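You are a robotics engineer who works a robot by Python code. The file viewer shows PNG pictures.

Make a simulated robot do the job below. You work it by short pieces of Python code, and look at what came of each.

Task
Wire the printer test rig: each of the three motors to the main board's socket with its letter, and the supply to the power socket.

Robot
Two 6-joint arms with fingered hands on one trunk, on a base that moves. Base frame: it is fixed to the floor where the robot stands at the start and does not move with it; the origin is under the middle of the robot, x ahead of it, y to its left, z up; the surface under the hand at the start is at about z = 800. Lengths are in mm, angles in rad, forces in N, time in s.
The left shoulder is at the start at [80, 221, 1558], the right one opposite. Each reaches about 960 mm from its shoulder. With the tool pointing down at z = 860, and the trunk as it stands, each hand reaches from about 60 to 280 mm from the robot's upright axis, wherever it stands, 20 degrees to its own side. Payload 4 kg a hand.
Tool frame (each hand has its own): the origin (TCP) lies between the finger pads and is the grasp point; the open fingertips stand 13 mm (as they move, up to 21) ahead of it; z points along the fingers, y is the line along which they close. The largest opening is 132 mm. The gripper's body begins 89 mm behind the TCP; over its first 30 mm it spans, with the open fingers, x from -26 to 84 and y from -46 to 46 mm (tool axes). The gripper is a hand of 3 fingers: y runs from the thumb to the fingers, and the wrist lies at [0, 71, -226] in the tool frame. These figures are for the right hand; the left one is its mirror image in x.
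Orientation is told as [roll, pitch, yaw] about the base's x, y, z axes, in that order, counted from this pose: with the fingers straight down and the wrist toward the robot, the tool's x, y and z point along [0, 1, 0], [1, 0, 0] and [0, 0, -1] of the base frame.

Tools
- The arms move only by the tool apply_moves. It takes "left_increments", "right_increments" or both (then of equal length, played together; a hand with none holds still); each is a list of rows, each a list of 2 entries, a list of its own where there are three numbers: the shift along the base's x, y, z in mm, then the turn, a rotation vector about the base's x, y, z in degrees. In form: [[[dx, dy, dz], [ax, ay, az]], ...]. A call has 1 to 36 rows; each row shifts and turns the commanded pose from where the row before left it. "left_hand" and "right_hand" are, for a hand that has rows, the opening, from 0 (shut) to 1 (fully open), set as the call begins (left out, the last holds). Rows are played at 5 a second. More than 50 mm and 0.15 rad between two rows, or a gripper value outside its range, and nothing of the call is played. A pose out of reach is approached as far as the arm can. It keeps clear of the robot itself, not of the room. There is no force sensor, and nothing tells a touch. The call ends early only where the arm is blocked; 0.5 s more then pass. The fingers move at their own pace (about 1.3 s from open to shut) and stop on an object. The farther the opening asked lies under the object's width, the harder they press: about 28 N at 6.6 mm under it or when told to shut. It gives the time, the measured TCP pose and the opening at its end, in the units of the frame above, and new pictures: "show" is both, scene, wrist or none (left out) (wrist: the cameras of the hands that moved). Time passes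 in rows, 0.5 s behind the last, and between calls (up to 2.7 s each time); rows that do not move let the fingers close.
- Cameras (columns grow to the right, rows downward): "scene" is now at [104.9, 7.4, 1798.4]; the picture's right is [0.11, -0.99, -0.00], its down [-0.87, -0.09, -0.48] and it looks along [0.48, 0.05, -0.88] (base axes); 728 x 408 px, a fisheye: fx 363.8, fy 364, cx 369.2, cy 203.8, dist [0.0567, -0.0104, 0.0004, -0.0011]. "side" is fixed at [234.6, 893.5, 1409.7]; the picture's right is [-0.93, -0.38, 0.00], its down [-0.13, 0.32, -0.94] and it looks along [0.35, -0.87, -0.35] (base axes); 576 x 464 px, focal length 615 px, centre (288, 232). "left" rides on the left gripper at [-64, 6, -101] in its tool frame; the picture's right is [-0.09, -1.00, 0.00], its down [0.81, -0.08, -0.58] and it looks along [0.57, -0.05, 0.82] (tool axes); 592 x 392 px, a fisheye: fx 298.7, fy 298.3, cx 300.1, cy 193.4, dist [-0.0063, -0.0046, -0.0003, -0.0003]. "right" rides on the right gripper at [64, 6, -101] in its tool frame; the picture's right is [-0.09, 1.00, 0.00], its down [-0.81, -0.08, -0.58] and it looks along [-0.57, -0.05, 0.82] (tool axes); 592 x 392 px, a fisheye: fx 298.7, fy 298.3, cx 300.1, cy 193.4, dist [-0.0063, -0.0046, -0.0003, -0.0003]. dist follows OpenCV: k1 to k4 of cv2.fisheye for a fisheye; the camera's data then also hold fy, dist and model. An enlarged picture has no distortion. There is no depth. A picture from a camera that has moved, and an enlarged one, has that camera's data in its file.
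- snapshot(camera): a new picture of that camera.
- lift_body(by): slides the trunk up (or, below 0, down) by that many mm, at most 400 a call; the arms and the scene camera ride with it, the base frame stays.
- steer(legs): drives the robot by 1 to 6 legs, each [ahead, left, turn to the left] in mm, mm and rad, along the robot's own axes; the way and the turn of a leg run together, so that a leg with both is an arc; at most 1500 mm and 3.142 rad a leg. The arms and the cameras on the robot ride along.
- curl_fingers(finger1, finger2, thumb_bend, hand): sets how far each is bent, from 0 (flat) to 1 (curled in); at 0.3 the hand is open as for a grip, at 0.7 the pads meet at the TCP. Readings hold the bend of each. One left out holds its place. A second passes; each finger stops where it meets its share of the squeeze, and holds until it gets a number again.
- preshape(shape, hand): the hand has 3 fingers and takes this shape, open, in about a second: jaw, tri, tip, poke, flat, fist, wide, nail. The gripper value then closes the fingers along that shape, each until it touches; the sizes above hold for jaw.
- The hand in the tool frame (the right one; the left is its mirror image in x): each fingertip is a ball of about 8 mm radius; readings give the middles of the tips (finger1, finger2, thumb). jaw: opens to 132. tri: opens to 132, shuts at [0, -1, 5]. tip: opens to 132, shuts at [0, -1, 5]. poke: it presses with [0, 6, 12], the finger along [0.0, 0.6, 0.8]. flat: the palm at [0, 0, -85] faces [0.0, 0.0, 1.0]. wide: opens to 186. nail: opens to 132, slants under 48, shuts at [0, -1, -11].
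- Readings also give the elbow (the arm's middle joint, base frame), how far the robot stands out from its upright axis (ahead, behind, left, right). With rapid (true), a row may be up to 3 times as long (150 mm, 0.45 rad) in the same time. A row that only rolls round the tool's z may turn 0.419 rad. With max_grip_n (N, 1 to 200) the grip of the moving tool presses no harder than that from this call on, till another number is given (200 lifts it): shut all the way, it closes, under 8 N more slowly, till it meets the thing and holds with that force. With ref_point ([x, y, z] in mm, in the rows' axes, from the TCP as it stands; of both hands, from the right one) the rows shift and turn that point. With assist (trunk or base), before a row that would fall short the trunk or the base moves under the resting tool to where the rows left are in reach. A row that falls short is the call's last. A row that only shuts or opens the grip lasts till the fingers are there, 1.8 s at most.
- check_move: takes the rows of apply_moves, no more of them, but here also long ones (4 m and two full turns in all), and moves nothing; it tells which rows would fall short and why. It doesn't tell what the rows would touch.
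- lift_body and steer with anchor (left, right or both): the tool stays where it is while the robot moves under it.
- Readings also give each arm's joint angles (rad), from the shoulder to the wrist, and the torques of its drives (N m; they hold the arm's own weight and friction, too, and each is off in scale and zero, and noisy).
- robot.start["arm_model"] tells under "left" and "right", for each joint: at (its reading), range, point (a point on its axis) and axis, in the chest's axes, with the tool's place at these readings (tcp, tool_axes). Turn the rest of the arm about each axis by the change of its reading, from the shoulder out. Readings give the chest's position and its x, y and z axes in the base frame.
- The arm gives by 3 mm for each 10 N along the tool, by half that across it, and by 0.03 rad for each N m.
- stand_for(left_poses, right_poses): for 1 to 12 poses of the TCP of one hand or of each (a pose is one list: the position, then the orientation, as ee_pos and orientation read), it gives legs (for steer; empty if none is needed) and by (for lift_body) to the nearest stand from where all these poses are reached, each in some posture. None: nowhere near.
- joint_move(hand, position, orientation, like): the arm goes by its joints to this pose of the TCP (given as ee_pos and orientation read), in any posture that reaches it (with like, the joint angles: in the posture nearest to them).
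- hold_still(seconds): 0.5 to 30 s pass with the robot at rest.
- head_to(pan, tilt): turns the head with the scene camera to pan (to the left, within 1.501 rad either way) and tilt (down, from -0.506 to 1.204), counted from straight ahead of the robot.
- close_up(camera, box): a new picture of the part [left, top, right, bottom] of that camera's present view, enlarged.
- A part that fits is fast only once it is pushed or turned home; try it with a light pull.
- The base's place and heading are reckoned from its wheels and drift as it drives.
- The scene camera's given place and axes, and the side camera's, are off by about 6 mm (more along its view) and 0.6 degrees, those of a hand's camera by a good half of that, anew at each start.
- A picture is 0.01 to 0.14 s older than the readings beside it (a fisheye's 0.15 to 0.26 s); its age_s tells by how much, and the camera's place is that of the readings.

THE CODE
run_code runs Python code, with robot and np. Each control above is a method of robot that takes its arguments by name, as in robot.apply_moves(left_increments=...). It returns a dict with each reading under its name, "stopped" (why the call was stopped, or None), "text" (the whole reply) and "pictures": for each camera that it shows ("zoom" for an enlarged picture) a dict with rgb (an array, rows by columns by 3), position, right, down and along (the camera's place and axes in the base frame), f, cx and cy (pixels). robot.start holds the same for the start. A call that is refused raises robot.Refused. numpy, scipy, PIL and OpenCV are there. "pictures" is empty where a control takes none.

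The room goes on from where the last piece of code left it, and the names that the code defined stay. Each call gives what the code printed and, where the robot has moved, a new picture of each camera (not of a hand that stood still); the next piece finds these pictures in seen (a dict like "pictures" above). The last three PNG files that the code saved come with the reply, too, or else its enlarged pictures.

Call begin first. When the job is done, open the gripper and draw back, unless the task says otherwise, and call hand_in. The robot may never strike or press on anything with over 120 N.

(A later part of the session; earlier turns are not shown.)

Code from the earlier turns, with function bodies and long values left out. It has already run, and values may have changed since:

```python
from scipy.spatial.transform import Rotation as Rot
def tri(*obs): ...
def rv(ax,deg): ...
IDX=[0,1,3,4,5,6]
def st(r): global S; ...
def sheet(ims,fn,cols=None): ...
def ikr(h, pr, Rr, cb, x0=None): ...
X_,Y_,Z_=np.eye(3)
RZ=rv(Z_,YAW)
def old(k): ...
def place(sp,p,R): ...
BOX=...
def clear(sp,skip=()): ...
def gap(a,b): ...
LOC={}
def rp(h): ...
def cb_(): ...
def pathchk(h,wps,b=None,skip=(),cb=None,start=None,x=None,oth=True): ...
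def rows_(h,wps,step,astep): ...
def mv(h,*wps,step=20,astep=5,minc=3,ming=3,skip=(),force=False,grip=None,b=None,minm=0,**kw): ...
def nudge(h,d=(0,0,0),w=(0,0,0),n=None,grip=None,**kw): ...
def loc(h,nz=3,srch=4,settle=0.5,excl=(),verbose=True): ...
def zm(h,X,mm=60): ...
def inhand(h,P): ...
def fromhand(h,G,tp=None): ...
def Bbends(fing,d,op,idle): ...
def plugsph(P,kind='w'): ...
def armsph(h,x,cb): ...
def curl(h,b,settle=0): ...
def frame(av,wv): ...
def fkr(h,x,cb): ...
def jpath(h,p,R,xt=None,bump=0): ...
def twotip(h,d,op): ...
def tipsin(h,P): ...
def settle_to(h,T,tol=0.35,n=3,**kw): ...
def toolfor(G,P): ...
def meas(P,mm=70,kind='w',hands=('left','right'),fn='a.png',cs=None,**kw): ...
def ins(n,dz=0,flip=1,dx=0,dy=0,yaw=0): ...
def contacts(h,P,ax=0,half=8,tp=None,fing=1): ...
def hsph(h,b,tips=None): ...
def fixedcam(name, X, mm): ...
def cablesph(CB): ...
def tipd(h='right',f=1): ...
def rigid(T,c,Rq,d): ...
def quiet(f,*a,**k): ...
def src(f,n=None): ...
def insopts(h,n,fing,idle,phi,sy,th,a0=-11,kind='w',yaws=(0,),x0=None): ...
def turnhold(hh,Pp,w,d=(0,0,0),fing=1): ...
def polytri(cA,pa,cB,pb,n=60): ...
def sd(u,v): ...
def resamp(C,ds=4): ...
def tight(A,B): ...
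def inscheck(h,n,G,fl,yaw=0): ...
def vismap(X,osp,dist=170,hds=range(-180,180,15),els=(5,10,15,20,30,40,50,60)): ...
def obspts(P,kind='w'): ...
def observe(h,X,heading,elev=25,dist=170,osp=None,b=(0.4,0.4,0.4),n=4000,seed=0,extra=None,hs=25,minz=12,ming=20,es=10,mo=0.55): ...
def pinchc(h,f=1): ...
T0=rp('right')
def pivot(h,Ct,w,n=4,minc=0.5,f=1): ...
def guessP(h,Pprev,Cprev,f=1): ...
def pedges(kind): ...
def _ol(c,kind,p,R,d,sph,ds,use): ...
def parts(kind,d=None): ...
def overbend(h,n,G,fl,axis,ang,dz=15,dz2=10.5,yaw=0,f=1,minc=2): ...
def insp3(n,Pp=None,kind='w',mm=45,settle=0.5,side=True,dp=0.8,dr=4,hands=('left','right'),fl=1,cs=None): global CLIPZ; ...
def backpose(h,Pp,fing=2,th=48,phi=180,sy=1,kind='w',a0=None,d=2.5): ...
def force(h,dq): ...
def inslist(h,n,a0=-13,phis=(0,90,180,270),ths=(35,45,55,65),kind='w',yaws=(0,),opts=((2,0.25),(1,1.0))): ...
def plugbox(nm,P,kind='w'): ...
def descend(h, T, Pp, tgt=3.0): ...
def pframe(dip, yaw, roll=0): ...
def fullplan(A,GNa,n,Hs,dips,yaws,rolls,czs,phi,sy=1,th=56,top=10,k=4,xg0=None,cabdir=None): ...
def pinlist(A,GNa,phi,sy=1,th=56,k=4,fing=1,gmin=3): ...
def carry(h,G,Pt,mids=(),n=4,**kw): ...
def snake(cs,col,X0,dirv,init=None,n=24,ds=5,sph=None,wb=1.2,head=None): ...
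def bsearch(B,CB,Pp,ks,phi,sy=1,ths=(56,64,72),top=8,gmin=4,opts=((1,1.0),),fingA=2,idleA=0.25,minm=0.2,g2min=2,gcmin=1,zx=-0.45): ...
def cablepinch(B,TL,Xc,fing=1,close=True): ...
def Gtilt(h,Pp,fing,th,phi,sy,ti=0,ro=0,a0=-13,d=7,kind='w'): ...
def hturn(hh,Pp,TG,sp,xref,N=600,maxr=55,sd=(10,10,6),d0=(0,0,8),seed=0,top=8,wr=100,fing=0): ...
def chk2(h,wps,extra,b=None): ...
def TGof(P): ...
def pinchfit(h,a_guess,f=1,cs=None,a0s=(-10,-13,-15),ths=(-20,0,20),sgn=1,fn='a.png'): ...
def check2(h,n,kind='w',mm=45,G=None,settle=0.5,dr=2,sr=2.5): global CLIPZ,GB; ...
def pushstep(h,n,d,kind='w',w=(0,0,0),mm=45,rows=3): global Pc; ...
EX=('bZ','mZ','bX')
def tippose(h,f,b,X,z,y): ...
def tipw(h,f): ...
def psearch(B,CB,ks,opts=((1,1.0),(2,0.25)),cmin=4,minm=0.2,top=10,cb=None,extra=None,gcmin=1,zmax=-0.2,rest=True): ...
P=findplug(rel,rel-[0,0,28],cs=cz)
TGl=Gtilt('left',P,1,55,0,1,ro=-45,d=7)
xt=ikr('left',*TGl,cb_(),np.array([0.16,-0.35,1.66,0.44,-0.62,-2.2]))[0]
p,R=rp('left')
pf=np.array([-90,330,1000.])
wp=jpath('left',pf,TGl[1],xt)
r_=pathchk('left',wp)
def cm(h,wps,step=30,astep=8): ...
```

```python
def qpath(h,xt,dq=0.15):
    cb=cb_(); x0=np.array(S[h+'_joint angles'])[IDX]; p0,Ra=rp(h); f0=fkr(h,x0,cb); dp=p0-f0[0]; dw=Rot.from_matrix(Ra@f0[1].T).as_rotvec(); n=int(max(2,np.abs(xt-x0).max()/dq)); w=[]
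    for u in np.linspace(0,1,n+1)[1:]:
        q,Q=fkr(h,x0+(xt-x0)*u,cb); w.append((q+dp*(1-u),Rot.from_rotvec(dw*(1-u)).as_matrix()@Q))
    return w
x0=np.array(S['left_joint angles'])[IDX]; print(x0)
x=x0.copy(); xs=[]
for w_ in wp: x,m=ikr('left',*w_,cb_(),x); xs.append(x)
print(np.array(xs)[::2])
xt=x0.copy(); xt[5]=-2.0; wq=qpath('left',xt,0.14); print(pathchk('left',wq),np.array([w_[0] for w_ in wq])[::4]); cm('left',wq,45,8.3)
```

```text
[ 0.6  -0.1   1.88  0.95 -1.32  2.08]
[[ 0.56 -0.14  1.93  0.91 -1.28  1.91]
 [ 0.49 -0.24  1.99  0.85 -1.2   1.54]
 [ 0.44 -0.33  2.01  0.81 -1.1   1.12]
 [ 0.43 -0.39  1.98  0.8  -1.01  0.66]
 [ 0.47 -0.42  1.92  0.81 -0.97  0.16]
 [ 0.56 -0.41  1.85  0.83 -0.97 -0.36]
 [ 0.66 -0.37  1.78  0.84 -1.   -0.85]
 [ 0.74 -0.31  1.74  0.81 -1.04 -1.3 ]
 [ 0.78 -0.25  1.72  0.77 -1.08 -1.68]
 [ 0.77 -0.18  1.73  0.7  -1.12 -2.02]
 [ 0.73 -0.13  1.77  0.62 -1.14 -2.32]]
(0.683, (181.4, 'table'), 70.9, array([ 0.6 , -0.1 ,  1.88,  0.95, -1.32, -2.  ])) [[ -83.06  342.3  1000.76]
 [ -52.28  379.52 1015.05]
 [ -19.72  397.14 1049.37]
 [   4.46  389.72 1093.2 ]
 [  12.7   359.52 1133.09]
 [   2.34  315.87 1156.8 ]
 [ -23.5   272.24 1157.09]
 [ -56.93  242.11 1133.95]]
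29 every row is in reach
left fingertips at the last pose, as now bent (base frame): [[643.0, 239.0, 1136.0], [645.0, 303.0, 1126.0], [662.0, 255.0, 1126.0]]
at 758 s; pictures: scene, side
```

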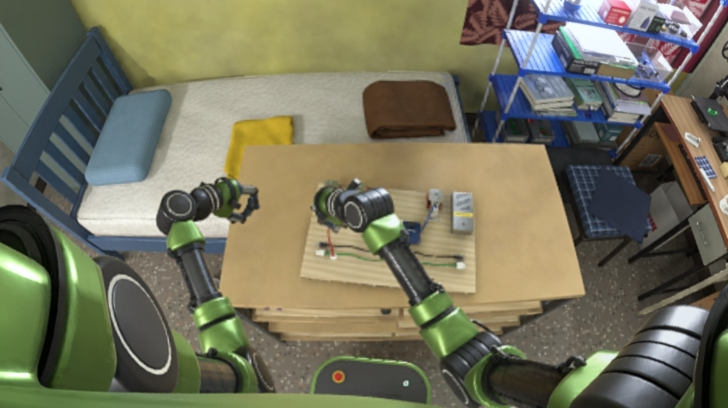

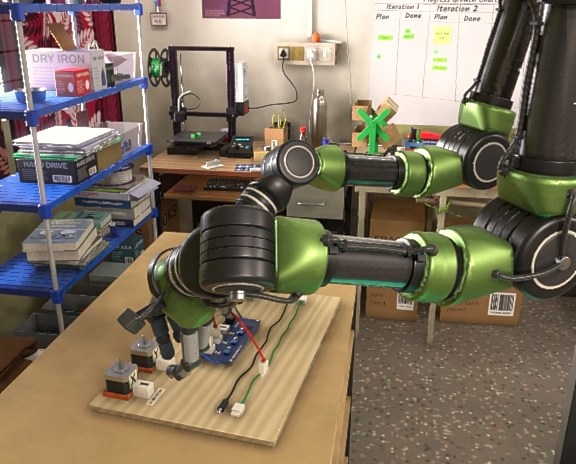

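```python
mv('left',*wq,step=45,astep=8.3)
T0=rp('right'); ctr=np.array([-138,131,900.]); wp=[rigid(T0,ctr,rv(Z_,u*20),np.array([45,-5,8])*u) for u in (0.33,0.66,1)]; r_=pathchk('right',wp); print(r_)
if r_[0]>0.1: mv('right',*wp,step=6,astep=3)
print(S['left_joint angles'],S['right_joint angles'])
Xv=ctr+[45,-5,-10]; st(robot.hold_still(seconds=1))
cs=[fixedcam('scene',Xv,160),fixedcam('side',Xv,120)]
sheet([c_['rgb'] for c_ in cs],'a.png',2)
```

```text
mv left margin 0.683 clear (181.4, 'table') gap 70.9 err [1.09 0.18 2.44] 0.2
(0.518, (132.5, 'loopZ'), 56.8, array([-0.55,  0.31,  1.37,  0.77, -1.08,  2.1 ]))
mv right margin 0.518 clear (132.5, 'loopZ') gap 56.8 err [-2.14 -1.74  1.01] 0.2
[0.607, -0.11, 0.0, 1.901, 0.951, -1.319, -1.998] [-0.55, 0.29, 0.0, 1.395, 0.764, -1.086, 2.114]
scene off [ 8.24 -3.34  0.  ] 6 [0.69 0.14 0.  ]
side off [0.82 3.04 0.  ] 13 [0.74 0.41 0.  ]
at 768 s; pictures: scene, right, left, side, a.png
```

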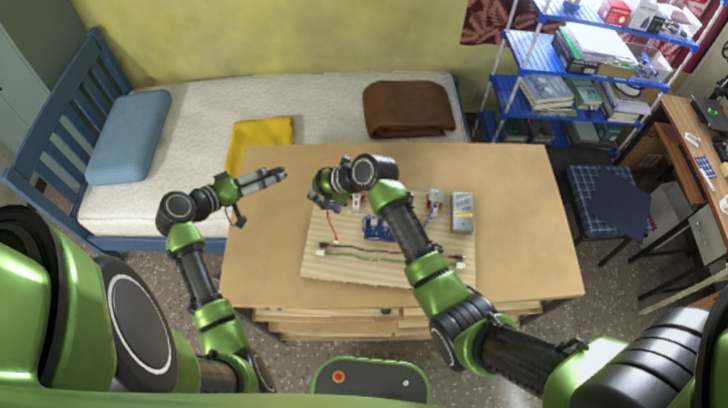

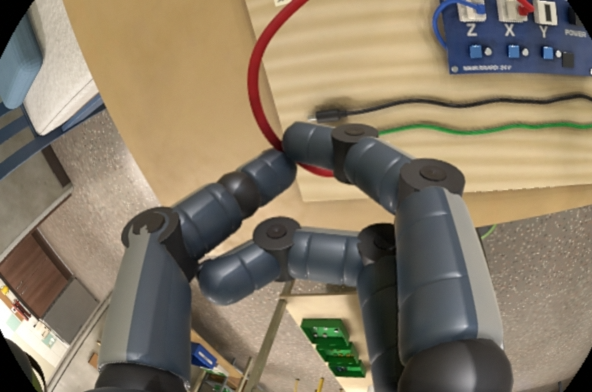

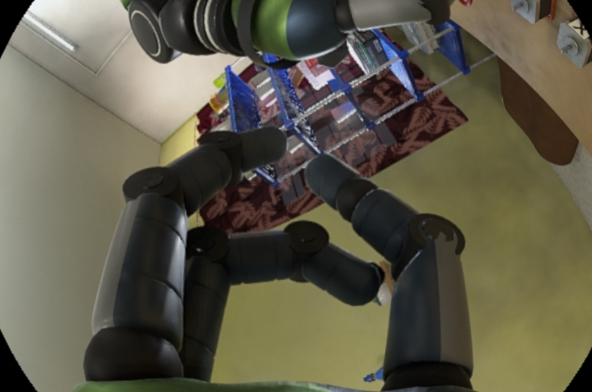

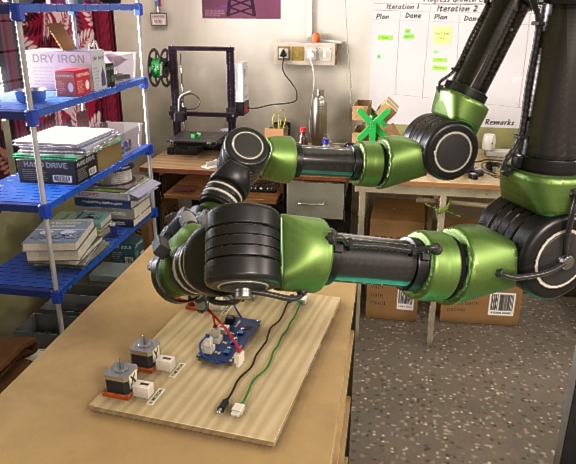

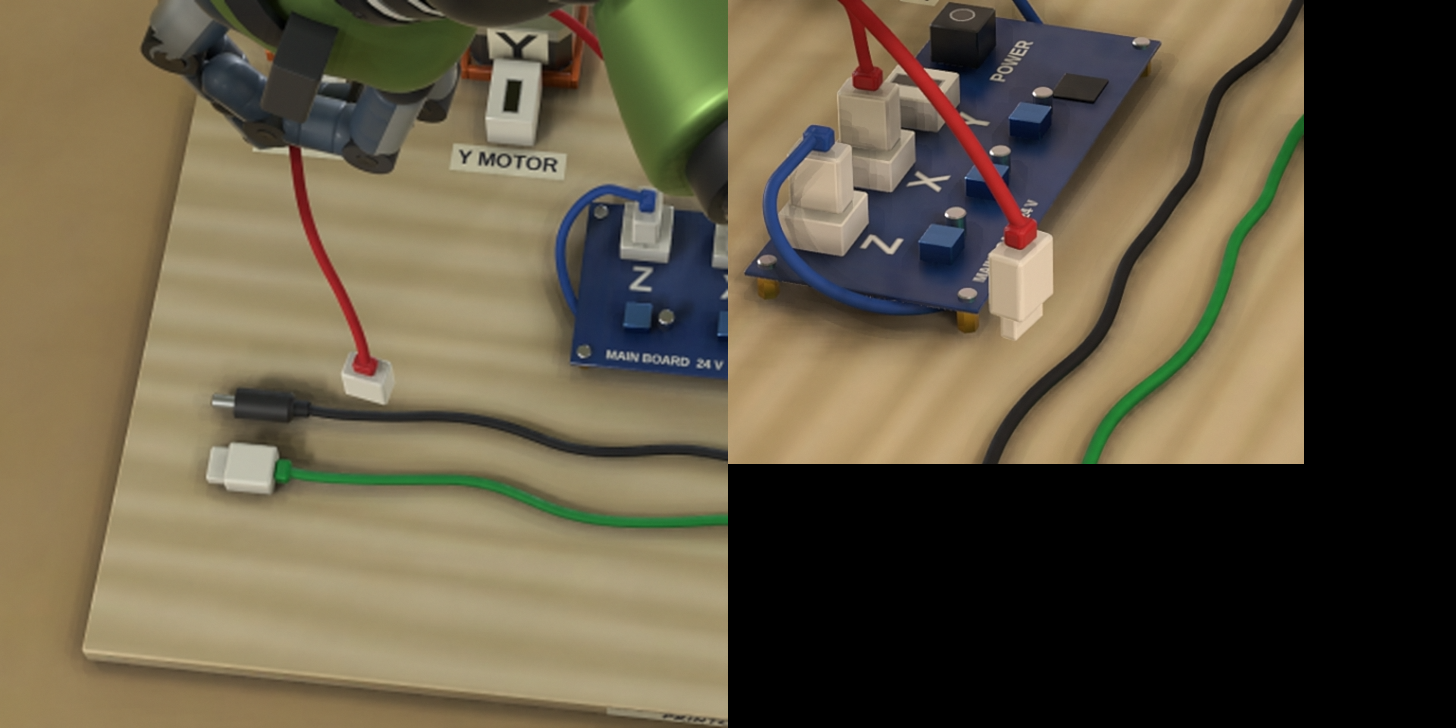

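```python
rel=tri((cs[0],(365,364)),(cs[1],(1020-728,234))); print(rel); rel=rel[0]
P=meas((rel-[0,0,21],P[1]),cs=cs,dp=1.5,dr=6,keep=2,fn=None)
def TGof(P,ro=-30): return Gtilt('left',P,1,55,0,1,ro=ro,d=7)
TG=TGof(P); pre=(TG[0]-TG[1][:,2]*45,TG[1]); xt,m=ikr('left',*pre,cb_(),np.array([0.2,-0.2,1.55,0.5,-0.7,-2.4])); print(xt,m)
c=pinchc('right',0)[0]; ex=np.vstack([plugsph(P),cablesph(resamp(np.array([rel,(rel+c)/2+[-8,0,5],c]),5))])
twotip('left',15,4.5)
p,R=rp('left'); mid=(pre[0]+[-10,70,60],pre[1]); xm=ikr('left',*mid,cb_(),xt)[0]; print(xm)
wq=qpath('left',xm)+[pre]; print(chk2('left',wq,ex)); cm('left',wq)
```

```text
(array([-93.73, 126.75, 890.34]), array([0.53, 0.53]))
multifit [np.float32(0.76), np.float32(0.76), np.float32(0.76), np.float32(0.76), np.float32(0.76), np.float32(0.76)] p [-93.85 126.42 869.84] w [-0.214, -0.977, 0.013] a [-0.012, -0.01, -1.0] spread [0.02 0.03 0.05]
[ 0.3  -0.16  1.61  0.59 -0.95 -2.53] 0.469071080818241
curl left [0.63, 1.0, 0.63] [[-12.9, 19.2, 4.9], [11.3, -22.6, -43.6], [0.2, -19.7, 3.5]]
[ 0.51 -0.13  1.76  0.62 -1.21 -2.62]
(0.385, (69.7, 'liekL'), 28.9, array([ 0.3 , -0.16,  1.61,  0.59, -0.95, -2.53]))
12 every row is in reach
left fingertips at the last pose, as now bent (base frame): [[598.0, 159.0, 911.0], [628.0, 215.0, 936.0], [632.0, 180.0, 902.0]]
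at 769 s; pictures: scene, left, side
```

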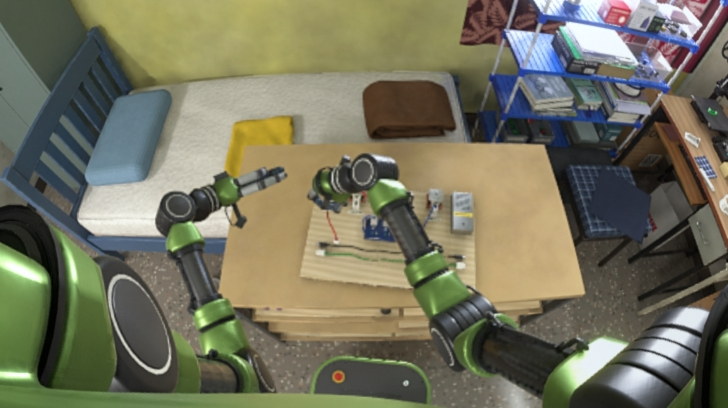

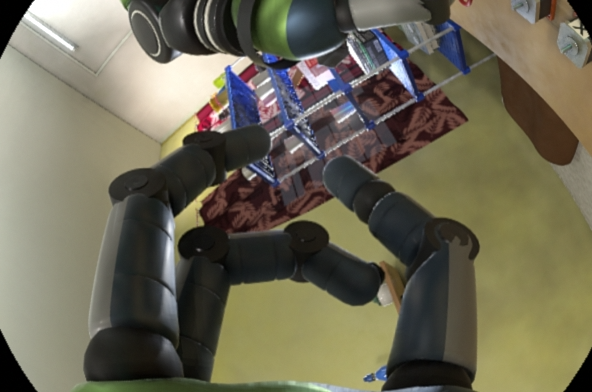

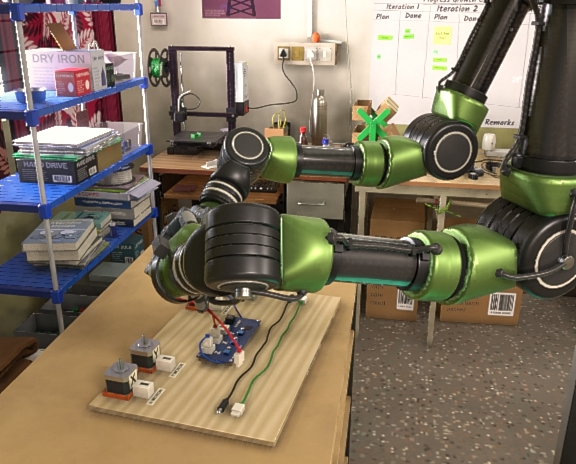

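```python
mv('left',*wq,step=25,astep=7)
loc('left',excl=EX); P=meas(P,dp=1.5,dr=5,keep=2,cs=[zm('left',P[0]+[0,0,8],60),fixedcam('scene',P[0],120)],fn=None)
TG=TGof(P,-18); mv('left',(TG[0]-TG[1][:,2]*14,TG[1]),step=8); loc('left',excl=EX)
P=meas(P,dp=1.5,dr=5,keep=2,cs=[zm('left',P[0]+[0,0,8],60),fixedcam('scene',P[0],120)]); print(contacts('left',P,ax=1,half=5,fing=1,tp=TGof(P,-18)))
```

```text
mv left margin 0.385 clear (69.7, 'liekL') gap 34.4 err [-2.44 -2.27 -0.94] 0.3
loc left [-100.92  162.68  914.66] off [-0.05  1.72 -0.8 ] sd [0.16 0.11 0.1 ] vs read [1.36 1.2  0.17] n 12 res 0.27
scene off [ 8.25 -3.27  0.  ] 6 [0.68 0.14 0.  ]
multifit [np.float32(0.79), np.float32(0.79), np.float32(0.79), np.float32(0.79), np.float32(0.79), np.float32(0.79)] p [-94.1  126.07 870.89] w [-0.228, -0.974, -0.009] a [0.009, 0.007, -1.0] spread [0.01 0.01 0.01]
mv left margin 0.261 clear (55.0, 'liekL') gap 40.8 err [ 0.97  1.28 -1.95] 0.2
loc left [-90.47 139.54 897.43] off [0.89 1.23 0.8 ] sd [0.1  0.09 0.08] vs read [0.14 0.31 0.14] n 15 res 0.4
scene off [ 8.32 -3.18  0.  ] 6 [0.68 0.13 0.  ]
multifit [np.float32(0.78), np.float32(0.77), np.float32(0.77), np.float32(0.77), np.float32(0.77), np.float32(0.77)] p [-94.05 126.01 870.58] w [-0.221, -0.975, 0.0] a [-0.001, -0.0, -1.0] spread [0.01 0.03 0.02]
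[[  4.62  12.3  -13.99  11.32]
 [ -5.44 -13.3  -11.42 -13.54]]
at 775 s; pictures: scene, left, side, a.png
```

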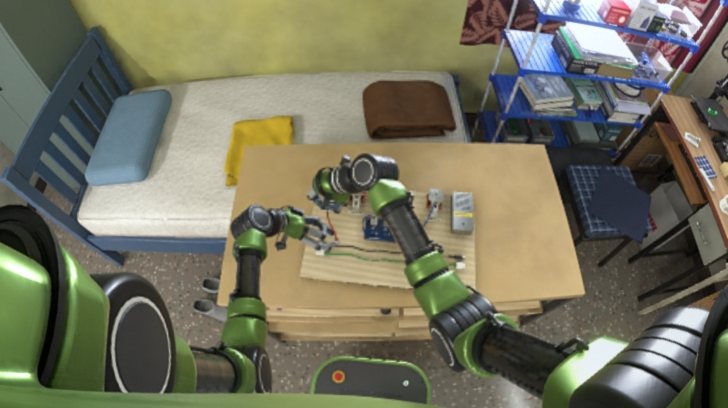

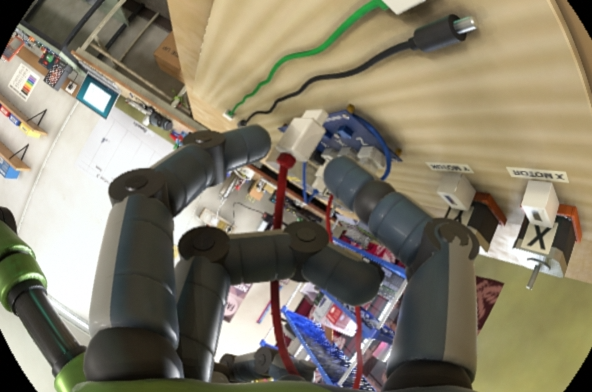

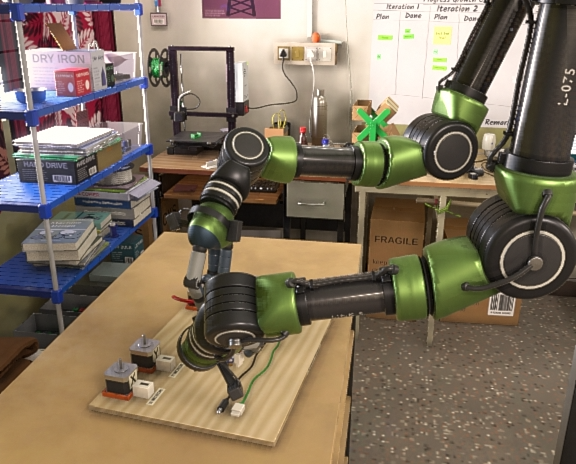

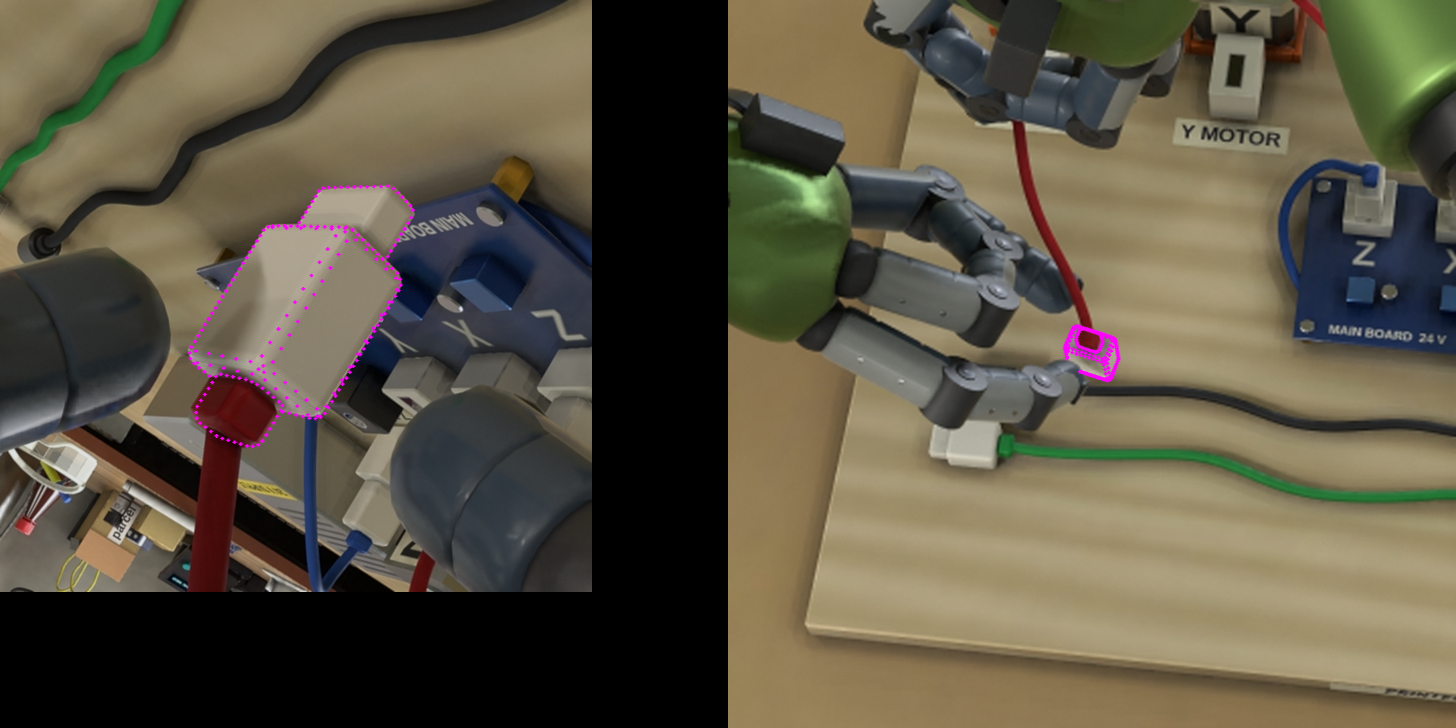

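```python
TG=TGof(P,-15); mv('left',TG,step=5); loc('left',excl=EX,verbose=False)
P=meas(P,dp=1,dr=4,keep=2,cs=[zm('left',P[0]+[0,0,8],60)],fn=None); TG=TGof(P,-15); e=TG[0]-rp('left')[0]; print('err',e)
nudge('left',e,n=2,max_grip_n=28); loc('left',excl=EX,verbose=False); print(contacts('left',P,ax=1,half=5,fing=1)); im0=zm('left',P[0]+[0,0,8],60)['rgb']
curl('left',[0.76,None,0.69],0.6); curl('left',[None,None,0.73],0.6); print('tipd',tipd('left',0))
loc('left',settle=0,excl=EX,verbose=False)
P=meas(P,dp=2,dr=10,keep=2,cs=[zm('left',P[0]+[0,0,8],60)],fn=None); print(tipsin('left',P))
sheet([im0,meas.ims[0]],'a.png',2)
```

```text
mv left margin 0.23 clear (49.7, 'liekL') gap 33.0 err [-0.86  0.18 -1.5 ] 0.4
multifit [np.float32(0.86), np.float32(0.86), np.float32(0.86), np.float32(0.86), np.float32(0.86), np.float32(0.86)] p [-95.   127.84 871.36] w [-0.188, -0.982, 0.011] a [0.021, -0.015, -1.0] spread [0.01 0.01 0.  ]
err [-0.93  2.62  0.94]
[[  3.85  12.3  -15.06  11.9 ]
 [ -3.56 -13.3  -12.37 -12.03]]
curl left [0.71, 1.0, 0.7] [[-11.9, 7.4, 2.2], [11.3, -22.6, -43.6], [-0.6, -9.4, 4.1]]
curl left [0.68, 1.0, 0.73] [[-11.7, 12.6, 3.8], [12.0, -20.4, -43.9], [-0.4, -3.8, 1.5]]
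tipd 20.0
multifit [np.float32(0.85), np.float32(0.84), np.float32(0.84), np.float32(0.83), np.float32(0.79), np.float32(0.78)] p [-94.2  127.78 874.29] w [-0.456, -0.854, -0.252] a [0.16, 0.2, -0.967] spread [0.38 1.03 0.55]
[[  3.49  12.07 -14.97]
 [-54.67  -7.35 -28.4 ]
 [ -7.22  -5.28 -13.4 ]]
at 781 s; pictures: scene, left, side, a.png
```

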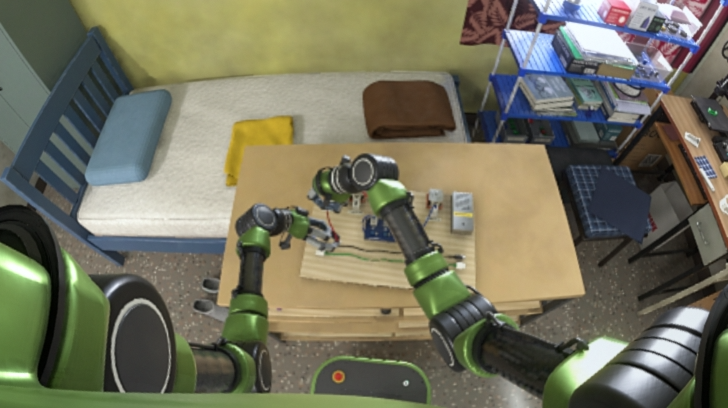

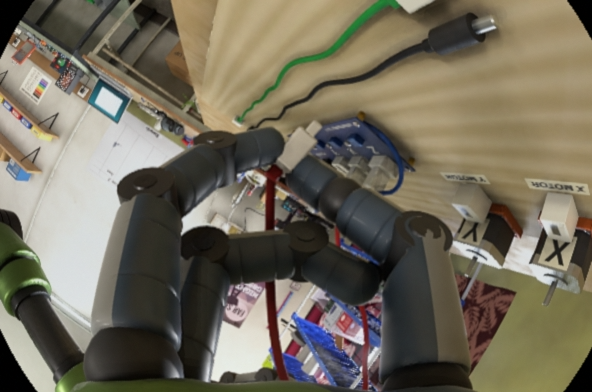

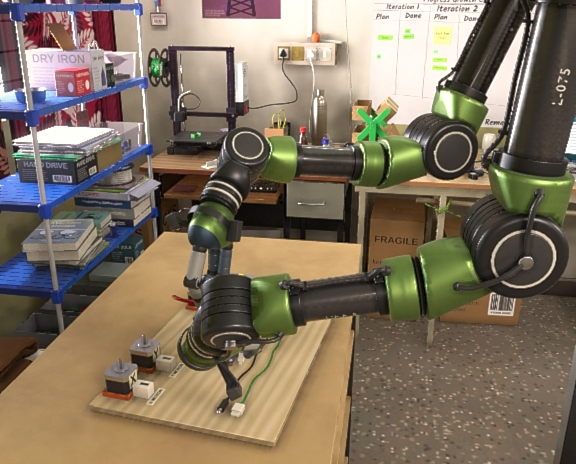

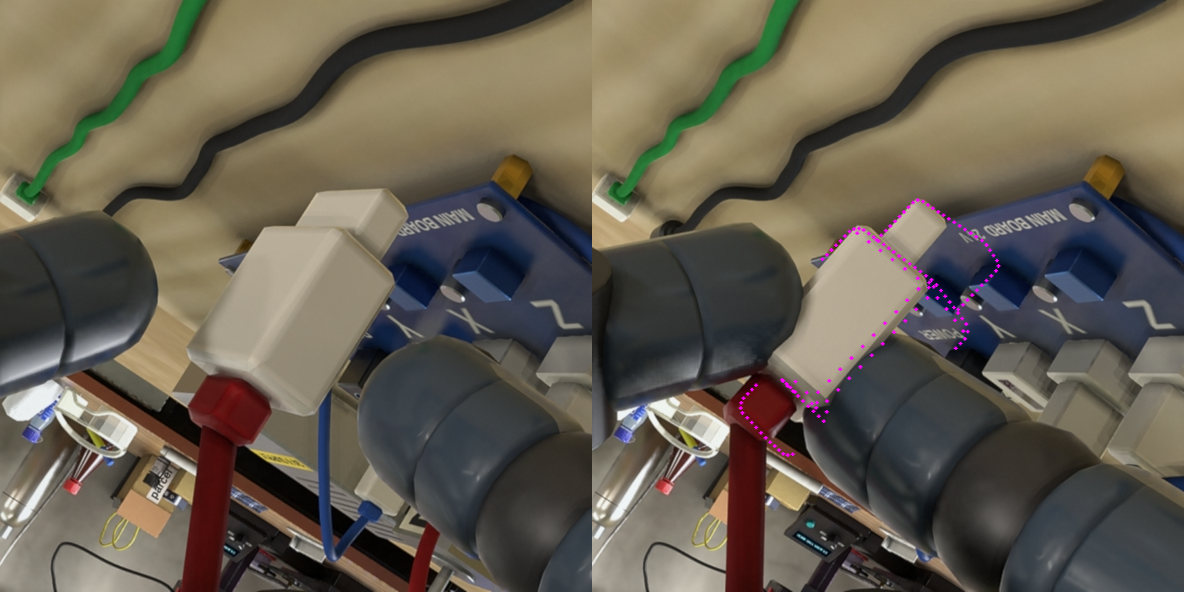

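```python
C,u=pinchc('left',0); print(C,u)
csp=[zm('left',C-[0,0,3],60),fixedcam('scene',C,120)]
P=pinchfit('left',np.array([0,0,-1.]),f=0,cs=csp,a0s=(-12,-15),ths=(-12,0,12)); print(P)
```

```text
[-98.62 128.19 888.28] [-0.99 -0.07 -0.07]
scene off [ 8.36 -3.3   0.  ] 6 [0.68 0.13 0.  ]
[0.82, 0.82, 0.82, 0.81, 0.75, 0.74]
multifit [np.float32(0.82), np.float32(0.82), np.float32(0.82), np.float32(0.82), np.float32(0.82), np.float32(0.81)] p [-96.49 124.62 874.43] w [0.26, -0.965, -0.01] a [0.119, 0.042, -0.992] spread [0.03 0.06 0.01]
[[ -6.2    9.37 -14.12]
 [-32.06 -43.52 -35.93]
 [ -2.01 -10.65 -13.62]]
(array([-96.49, 124.62, 874.43]), array([[ 0.26, -0.96,  0.12],
       [-0.97, -0.26,  0.04],
       [-0.01, -0.13, -0.99]]))
at 781 s; pictures: a.png
```

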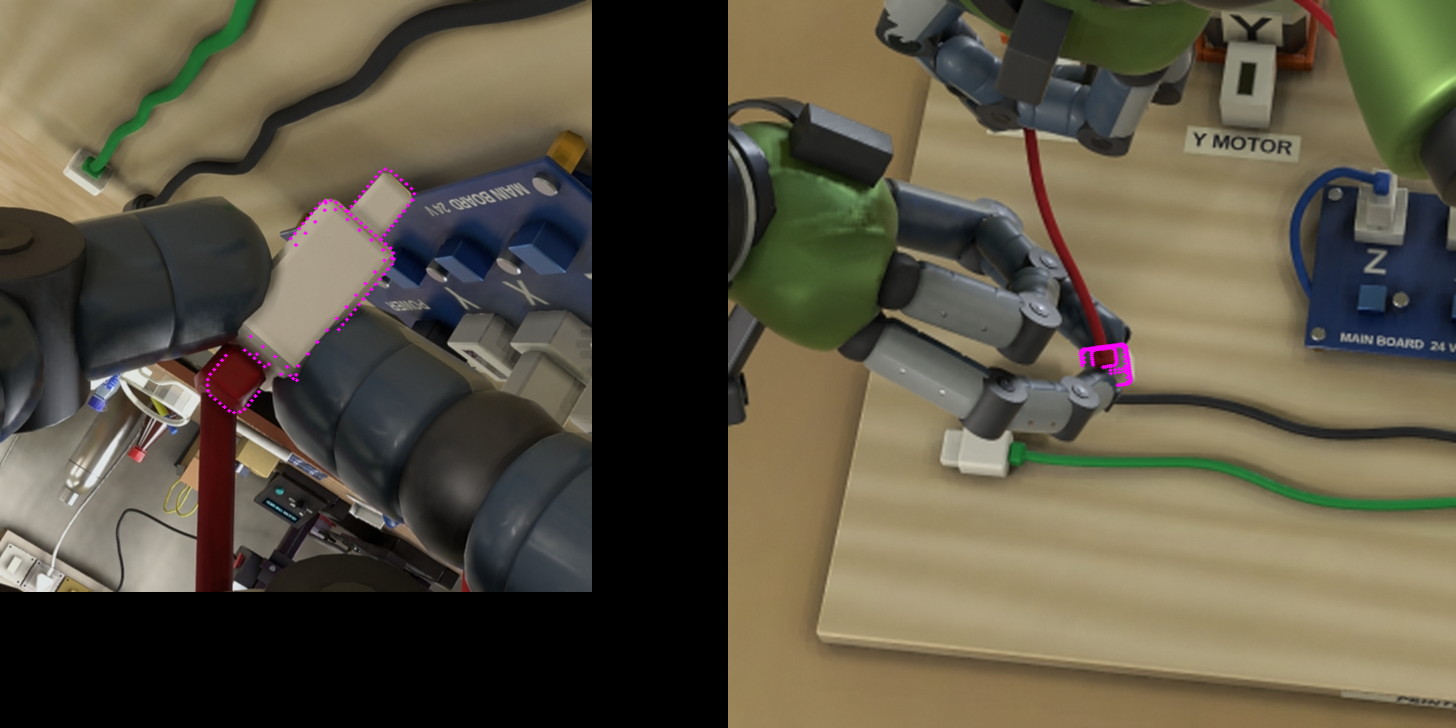

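```python
b=Bbends(1,13,4,1.0); curl('left',[b[0],None,b[2]],1.5)
loc('left',excl=EX,verbose=False)
P0=(np.array([-94.1,126.0,870.7]),frame(np.array([0,0,-1.]),P[1][:,0]))
csp=[zm('left',P0[0]+[0,0,8],60),fixedcam('scene',P0[0],110)]
P=meas(P0,cs=csp,dp=1.5,dr=[3,3,20],keep=2); print(tipsin('left',P))
```

```text
curl left [0.64, 1.0, 0.64] [[-12.2, 18.2, 5.0], [12.0, -20.4, -43.9], [-0.5, -18.6, 4.0]]
scene off [ 8.34 -3.32  0.  ] 6 [0.68 0.13 0.  ]
multifit [np.float32(0.77), np.float32(0.77), np.float32(0.76), np.float32(0.76), np.float32(0.76), np.float32(0.74)] p [-94.37 126.43 871.03] w [0.347, -0.938, 0.0] a [0.007, 0.002, -1.0] spread [0.   0.02 0.04]
[[ -5.19  18.31 -18.29]
 [-27.02 -39.08 -44.51]
 [  1.85 -18.83  -9.89]]
at 784 s; pictures: scene, left, side, a.png
```

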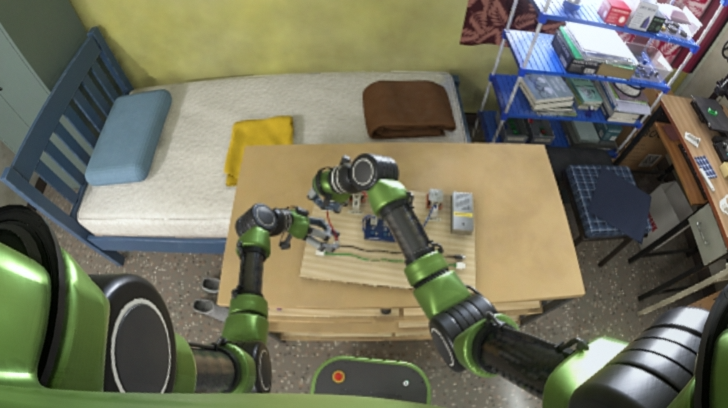

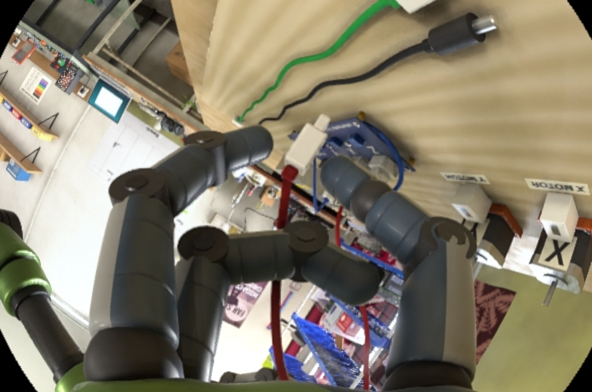

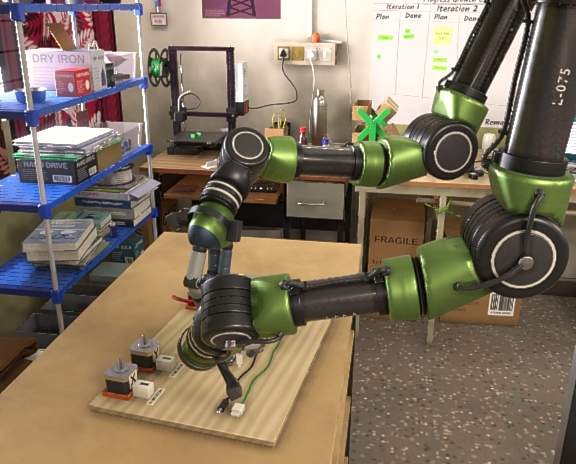

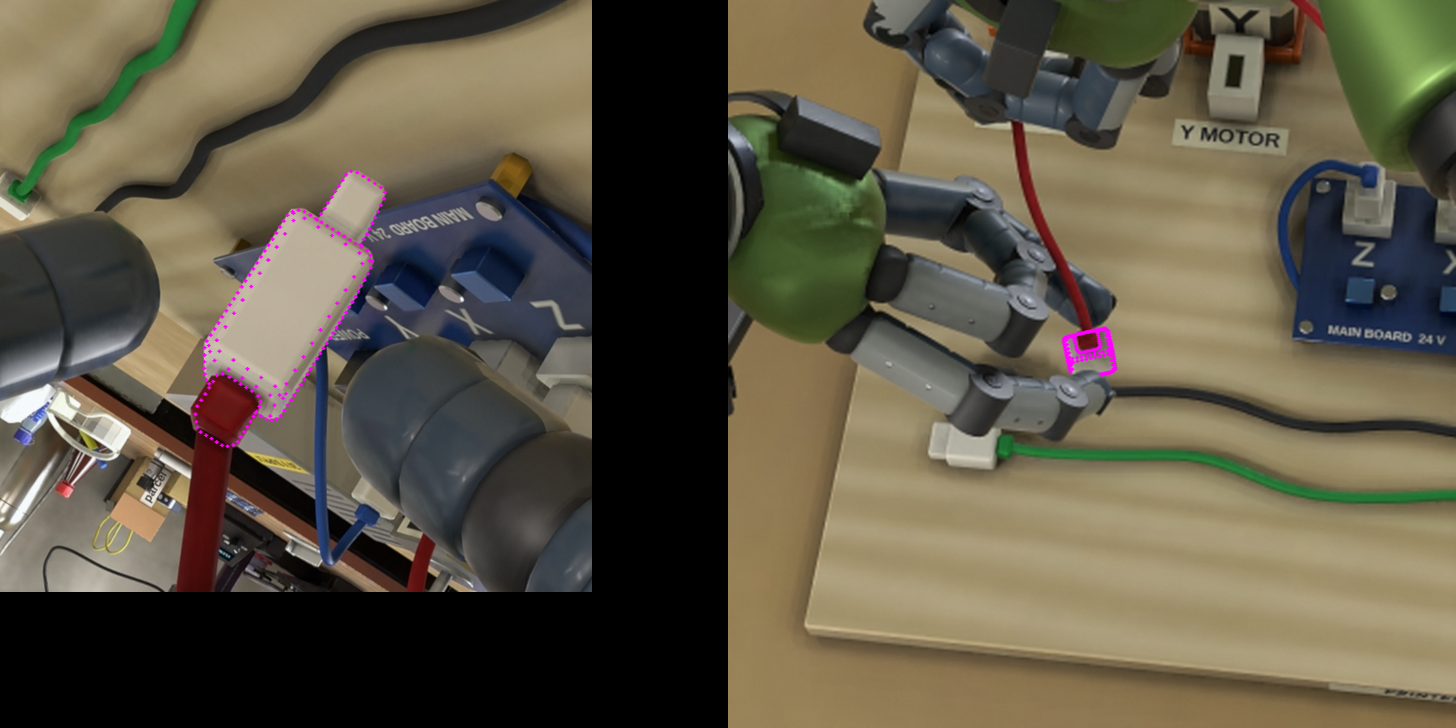

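```python
TG=TGof(P,0); TG=(TG[0]+TG[1][:,2]*1.8+[0,0,0.5],TG[1]); mv('left',TG,step=3,astep=4); loc('left',excl=EX,verbose=False); settle_to('left',TG,n=2,excl=EX)
csp=[zm('left',P[0]+[0,0,8],60),fixedcam('scene',P[0],110)]; P=meas(P,cs=csp,dp=1,dr=3,keep=1,fn=None)
print(contacts('left',P,ax=1,half=5,fing=1)); im0=meas.ims[0]
curl('left',[0.76,None,0.69],0.6); curl('left',[None,None,0.72],0.6); print('tipd',tipd('left',0))
loc('left',settle=0,excl=EX,verbose=False); C,u=pinchc('left',0)
csp=[zm('left',C-[0,0,3],60),fixedcam('scene',C,110)]
P=pinchfit('left',np.array([0,0,-1.]),f=0,cs=csp,a0s=(-13,),ths=(-8,0,8)); print(P)
```

```text
mv left margin 0.308 clear (49.0, 'liekL') gap 38.3 err [-1.07  0.59 -0.75] 0.1
settled left [-0.14 -0.06 -0.4 ]
scene off [ 8.35 -3.27  0.  ] 6 [0.68 0.14 0.  ]
multifit [np.float32(0.79), np.float32(0.78), np.float32(0.78), np.float32(0.78)] p [-94.45 126.43 870.44] w [0.335, -0.942, -0.017] a [-0.004, 0.016, -1.0] spread [0.01 0.01 0.01]
[[  1.7   12.3  -14.01  10.43]
 [  0.41 -13.3  -12.55 -12.24]]
curl left [0.73, 1.0, 0.68] [[-11.1, 2.7, 0.1], [12.0, -20.4, -43.9], [-0.4, -14.8, 5.0]]
curl left [0.68, 1.0, 0.77] [[-12.3, 13.3, 2.8], [12.0, -20.4, -43.9], [0.0, -3.9, 1.0]]
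tipd 21.2
scene off [ 8.32 -3.25  0.  ] 6 [0.69 0.13 0.  ]
[0.86, 0.85, 0.85]
multifit [np.float32(0.85), np.float32(0.85), np.float32(0.85), np.float32(0.85), np.float32(0.85), np.float32(0.85)] p [-98.   127.78 874.59] w [0.418, -0.908, 0.018] a [0.1, 0.027, -0.995] spread [0.09 0.13 0.06]
[[  2.18   9.93 -13.45]
 [-29.04 -38.62 -37.15]
 [  3.76 -11.05 -12.73]]
(array([-98.  , 127.78, 874.59]), array([[ 0.42, -0.9 ,  0.1 ],
       [-0.91, -0.42,  0.03],
       [ 0.02, -0.1 , -0.99]]))
at 793 s; pictures: scene, left, side, a.png
```

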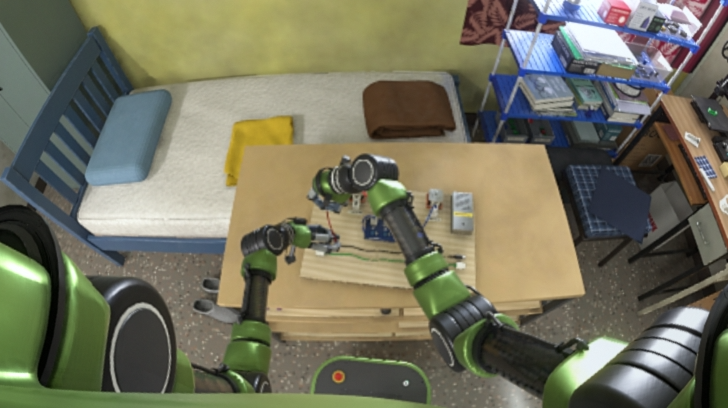

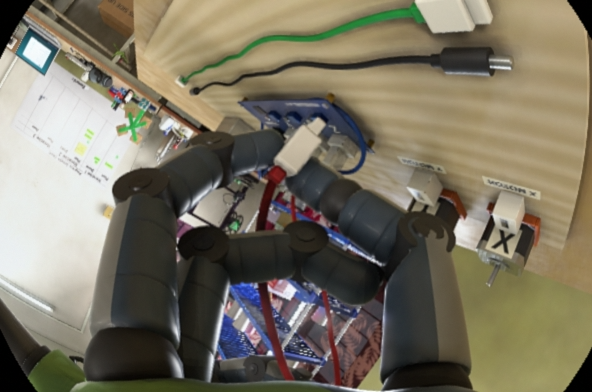

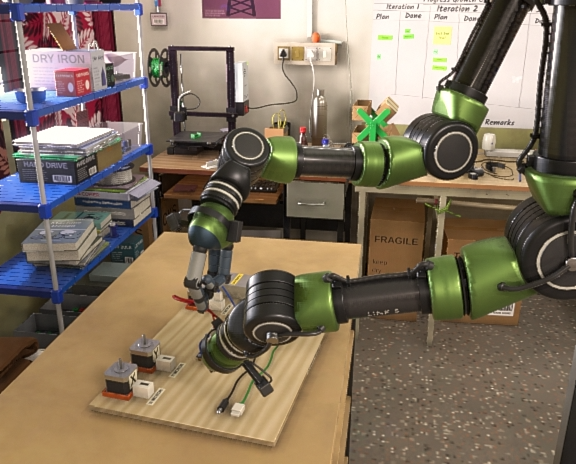

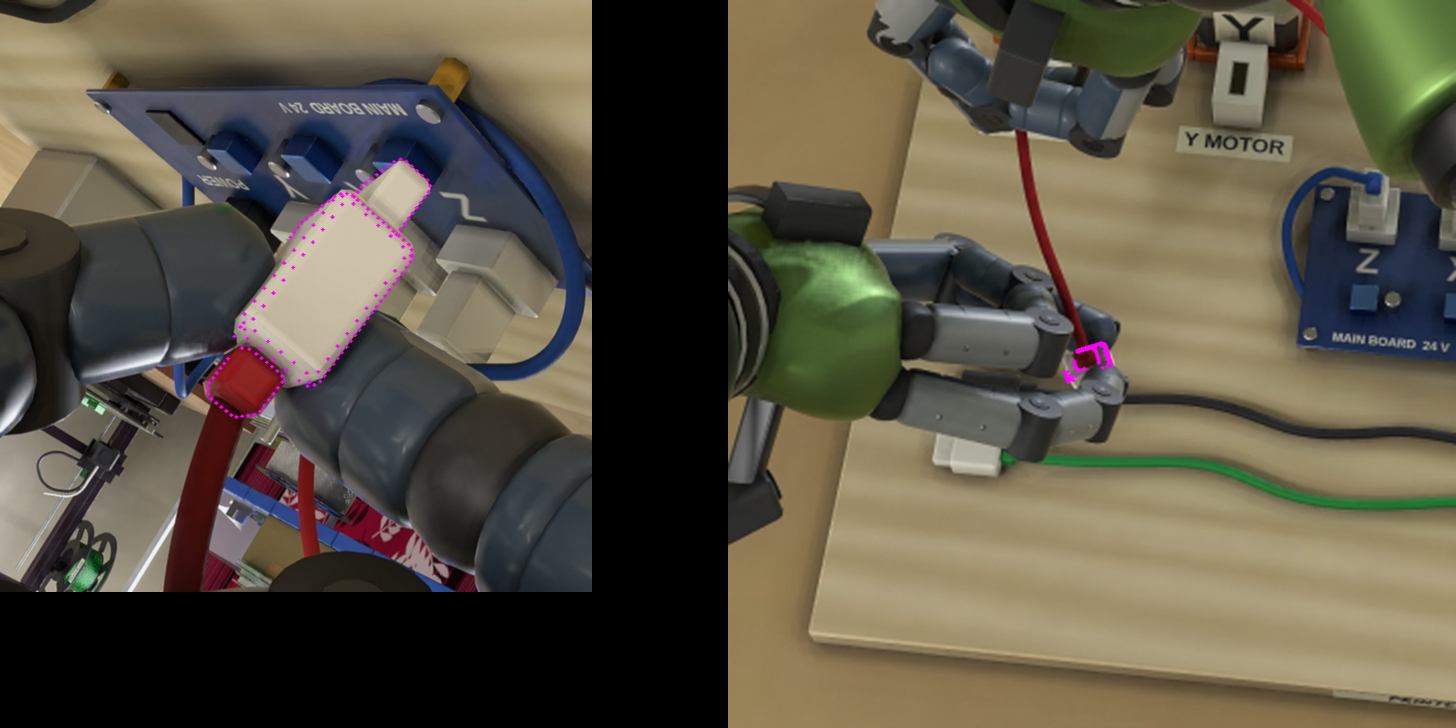

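```python
GB=inhand('left',P)
for fl in (1,-1): inscheck('left','mX',GB,fl)
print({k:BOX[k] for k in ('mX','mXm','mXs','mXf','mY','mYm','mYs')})
T0=rp('right'); c=pinchc('right',0)[0]; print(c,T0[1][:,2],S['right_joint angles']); x0=np.array(S['right_joint angles'])[IDX]
for cz in (1530,1490):
  cb=cb_().copy(); cb[2]=cz
  for tgt in ([60,140,970],[90,130,950],[110,125,940]):
    for pit in (0,-25,-45):
        T=rigid(T0,c,rv(Y_,pit),np.array(tgt)-c); x,m=ikr('right',*T,cb,x0); print(cz,tgt,pit,T[1][:,2],x,round(m,2))
src(rows_)
```

```text
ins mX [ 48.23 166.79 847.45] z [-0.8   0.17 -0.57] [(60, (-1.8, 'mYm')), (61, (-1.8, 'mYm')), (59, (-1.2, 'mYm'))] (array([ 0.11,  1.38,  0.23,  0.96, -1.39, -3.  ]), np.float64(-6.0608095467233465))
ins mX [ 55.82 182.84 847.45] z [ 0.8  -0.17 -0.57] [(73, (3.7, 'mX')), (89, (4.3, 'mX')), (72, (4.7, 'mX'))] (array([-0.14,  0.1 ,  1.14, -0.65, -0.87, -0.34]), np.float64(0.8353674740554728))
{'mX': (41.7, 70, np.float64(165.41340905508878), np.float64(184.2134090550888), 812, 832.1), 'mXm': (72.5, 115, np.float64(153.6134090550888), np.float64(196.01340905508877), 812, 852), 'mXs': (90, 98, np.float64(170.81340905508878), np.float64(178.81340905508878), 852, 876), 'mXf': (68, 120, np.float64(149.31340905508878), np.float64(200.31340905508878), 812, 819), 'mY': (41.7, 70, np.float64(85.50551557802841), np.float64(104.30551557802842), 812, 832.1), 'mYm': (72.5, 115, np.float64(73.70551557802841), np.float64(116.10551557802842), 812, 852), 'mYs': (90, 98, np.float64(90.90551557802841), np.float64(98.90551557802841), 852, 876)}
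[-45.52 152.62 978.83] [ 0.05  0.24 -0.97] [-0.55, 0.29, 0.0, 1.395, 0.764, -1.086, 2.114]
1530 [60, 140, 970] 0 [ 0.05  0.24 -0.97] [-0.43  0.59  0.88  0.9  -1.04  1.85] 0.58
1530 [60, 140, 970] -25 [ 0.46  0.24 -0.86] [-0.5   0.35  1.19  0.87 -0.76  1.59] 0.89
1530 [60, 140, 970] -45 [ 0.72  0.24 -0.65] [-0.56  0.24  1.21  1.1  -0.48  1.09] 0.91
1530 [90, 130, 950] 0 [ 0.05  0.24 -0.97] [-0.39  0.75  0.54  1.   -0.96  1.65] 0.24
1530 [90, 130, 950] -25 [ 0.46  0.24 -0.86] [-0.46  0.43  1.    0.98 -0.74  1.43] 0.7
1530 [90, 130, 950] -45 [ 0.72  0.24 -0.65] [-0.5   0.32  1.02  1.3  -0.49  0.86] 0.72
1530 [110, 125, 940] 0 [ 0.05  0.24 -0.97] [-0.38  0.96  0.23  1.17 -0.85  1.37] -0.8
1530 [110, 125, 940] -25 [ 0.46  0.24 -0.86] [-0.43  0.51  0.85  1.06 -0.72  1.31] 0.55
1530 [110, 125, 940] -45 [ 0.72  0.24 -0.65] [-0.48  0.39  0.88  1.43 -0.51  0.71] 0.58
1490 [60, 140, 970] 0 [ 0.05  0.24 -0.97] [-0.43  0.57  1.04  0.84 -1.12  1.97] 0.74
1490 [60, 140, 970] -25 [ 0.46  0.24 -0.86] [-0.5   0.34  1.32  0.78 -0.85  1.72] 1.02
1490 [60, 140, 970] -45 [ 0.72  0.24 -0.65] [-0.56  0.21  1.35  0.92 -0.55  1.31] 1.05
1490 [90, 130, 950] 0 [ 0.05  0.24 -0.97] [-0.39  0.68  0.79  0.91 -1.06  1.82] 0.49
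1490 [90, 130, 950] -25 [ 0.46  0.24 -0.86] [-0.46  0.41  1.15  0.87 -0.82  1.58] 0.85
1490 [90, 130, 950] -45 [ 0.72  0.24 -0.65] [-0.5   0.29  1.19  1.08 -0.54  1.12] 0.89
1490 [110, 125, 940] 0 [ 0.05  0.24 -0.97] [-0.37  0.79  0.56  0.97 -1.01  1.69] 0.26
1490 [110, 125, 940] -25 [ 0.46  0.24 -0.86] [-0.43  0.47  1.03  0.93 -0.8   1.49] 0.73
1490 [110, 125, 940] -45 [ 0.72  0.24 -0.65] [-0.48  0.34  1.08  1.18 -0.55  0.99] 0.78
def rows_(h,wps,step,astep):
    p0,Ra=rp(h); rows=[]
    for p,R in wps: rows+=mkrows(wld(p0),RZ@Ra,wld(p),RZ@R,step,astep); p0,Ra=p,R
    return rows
at 793 s; pictures: none, as the robot has not moved
```

```python
def interp(A,B,u):
    w=Rot.from_matrix(B[1]@A[1].T).as_rotvec(); return (A[0]+(B[0]-A[0])*u,Rot.from_rotvec(w*u).as_matrix()@A[1])
def mv2(TLs,TRs,dry=False,ming=5):
    # equal-length lists of poses, one row each
    cb=cb_(); g=1e9; cl=(1e9,''); mm=9; xs={h:np.array(S[h+'_joint angles'])[IDX] for h in('left','right')}; sp={h:hsph(h,S[h+'_bend']) for h in xs}; rows={h:[] for h in xs}; prev={h:rp(h) for h in xs}
    for a_,b_ in zip(TLs,TRs):
        q={}
        for h,T in (('left',a_),('right',b_)):
            xs[h],m=ikr(h,*T,cb,xs[h]); mm=min(mm,m); q[h]=np.vstack([place(sp[h],*T),armsph(h,xs[h],cb)]); cl=min(cl,clear(place(sp[h],*T)))
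            rows[h].append([list(map(float,RZ@(T[0]-prev[h][0]))),list(map(float,RZ@Rot.from_matrix(T[1]@prev[h][1].T).as_rotvec(degrees=True)))]); prev[h]=T
        g=min(g,gap(q['left'],q['right']))
    print('mv2 margin',round(mm,2),'clear',cl,'gap',round(g,1),xs)
    if dry or mm<0.05 or cl[0]<3 or g<ming: return None
    r=st(robot.apply_moves(left_increments=rows['left'],right_increments=rows['right'])); LOC.clear()
    print('err',rp('left')[0]-TLs[-1][0],rp('right')[0]-TRs[-1][0]); return r
Pt=(np.array([20,172,880.]),ins('mX',0,-1)[1]); TRt=rigid(T0,c,rv(Y_,-22),np.array([85,132,950])-c); n=24
TLs=[toolfor(GB,interp(P,Pt,u)) for u in np.linspace(0,1,n+1)[1:]]; TRs=[interp(T0,TRt,u) for u in np.linspace(0,1,n+1)[1:]]
m_=T0[1].T@(c-T0[0]); print([round(float(np.linalg.norm(b_[0]+b_[1]@m_-(fromhand('left',GB,a_)[0]+[0,0,21]))),0) for a_,b_ in zip(TLs,TRs)][::3])
mv2(TLs,TRs)
loc('left',excl=EX); loc('right',settle=0,excl=EX)
```

```text
[100.0, 96.0, 93.0, 90.0, 88.0, 88.0, 88.0, 89.0]
mv2 margin 0.68 clear (52.0, 'mXm') gap 48.2 {'left': array([-0.16, -0.04,  1.44, -0.58, -1.02, -0.44]), 'right': array([-0.46,  0.45,  0.99,  0.96, -0.77,  1.5 ])}
err [-0.5 -0.8  0.1] [1.88 1.62 1.12]
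loc left [ 23.01 179.79 895.48] off [ 0.24 -0.04  0.89] sd [0.29 0.05 0.23] vs read [-0.49  0.49  0.09] n 8 res 0.19
loc right [ 80.83 133.63 949.42] off [-1.17 -0.04 -1.58] sd [0.07 0.07 0.13] vs read [ 0.47 -0.12 -1.57] n 9 res 0.31
at 799 s; pictures: scene, right, left, side, 2493_zoom.png, 2494_zoom.png, 2495_zoom.png
```

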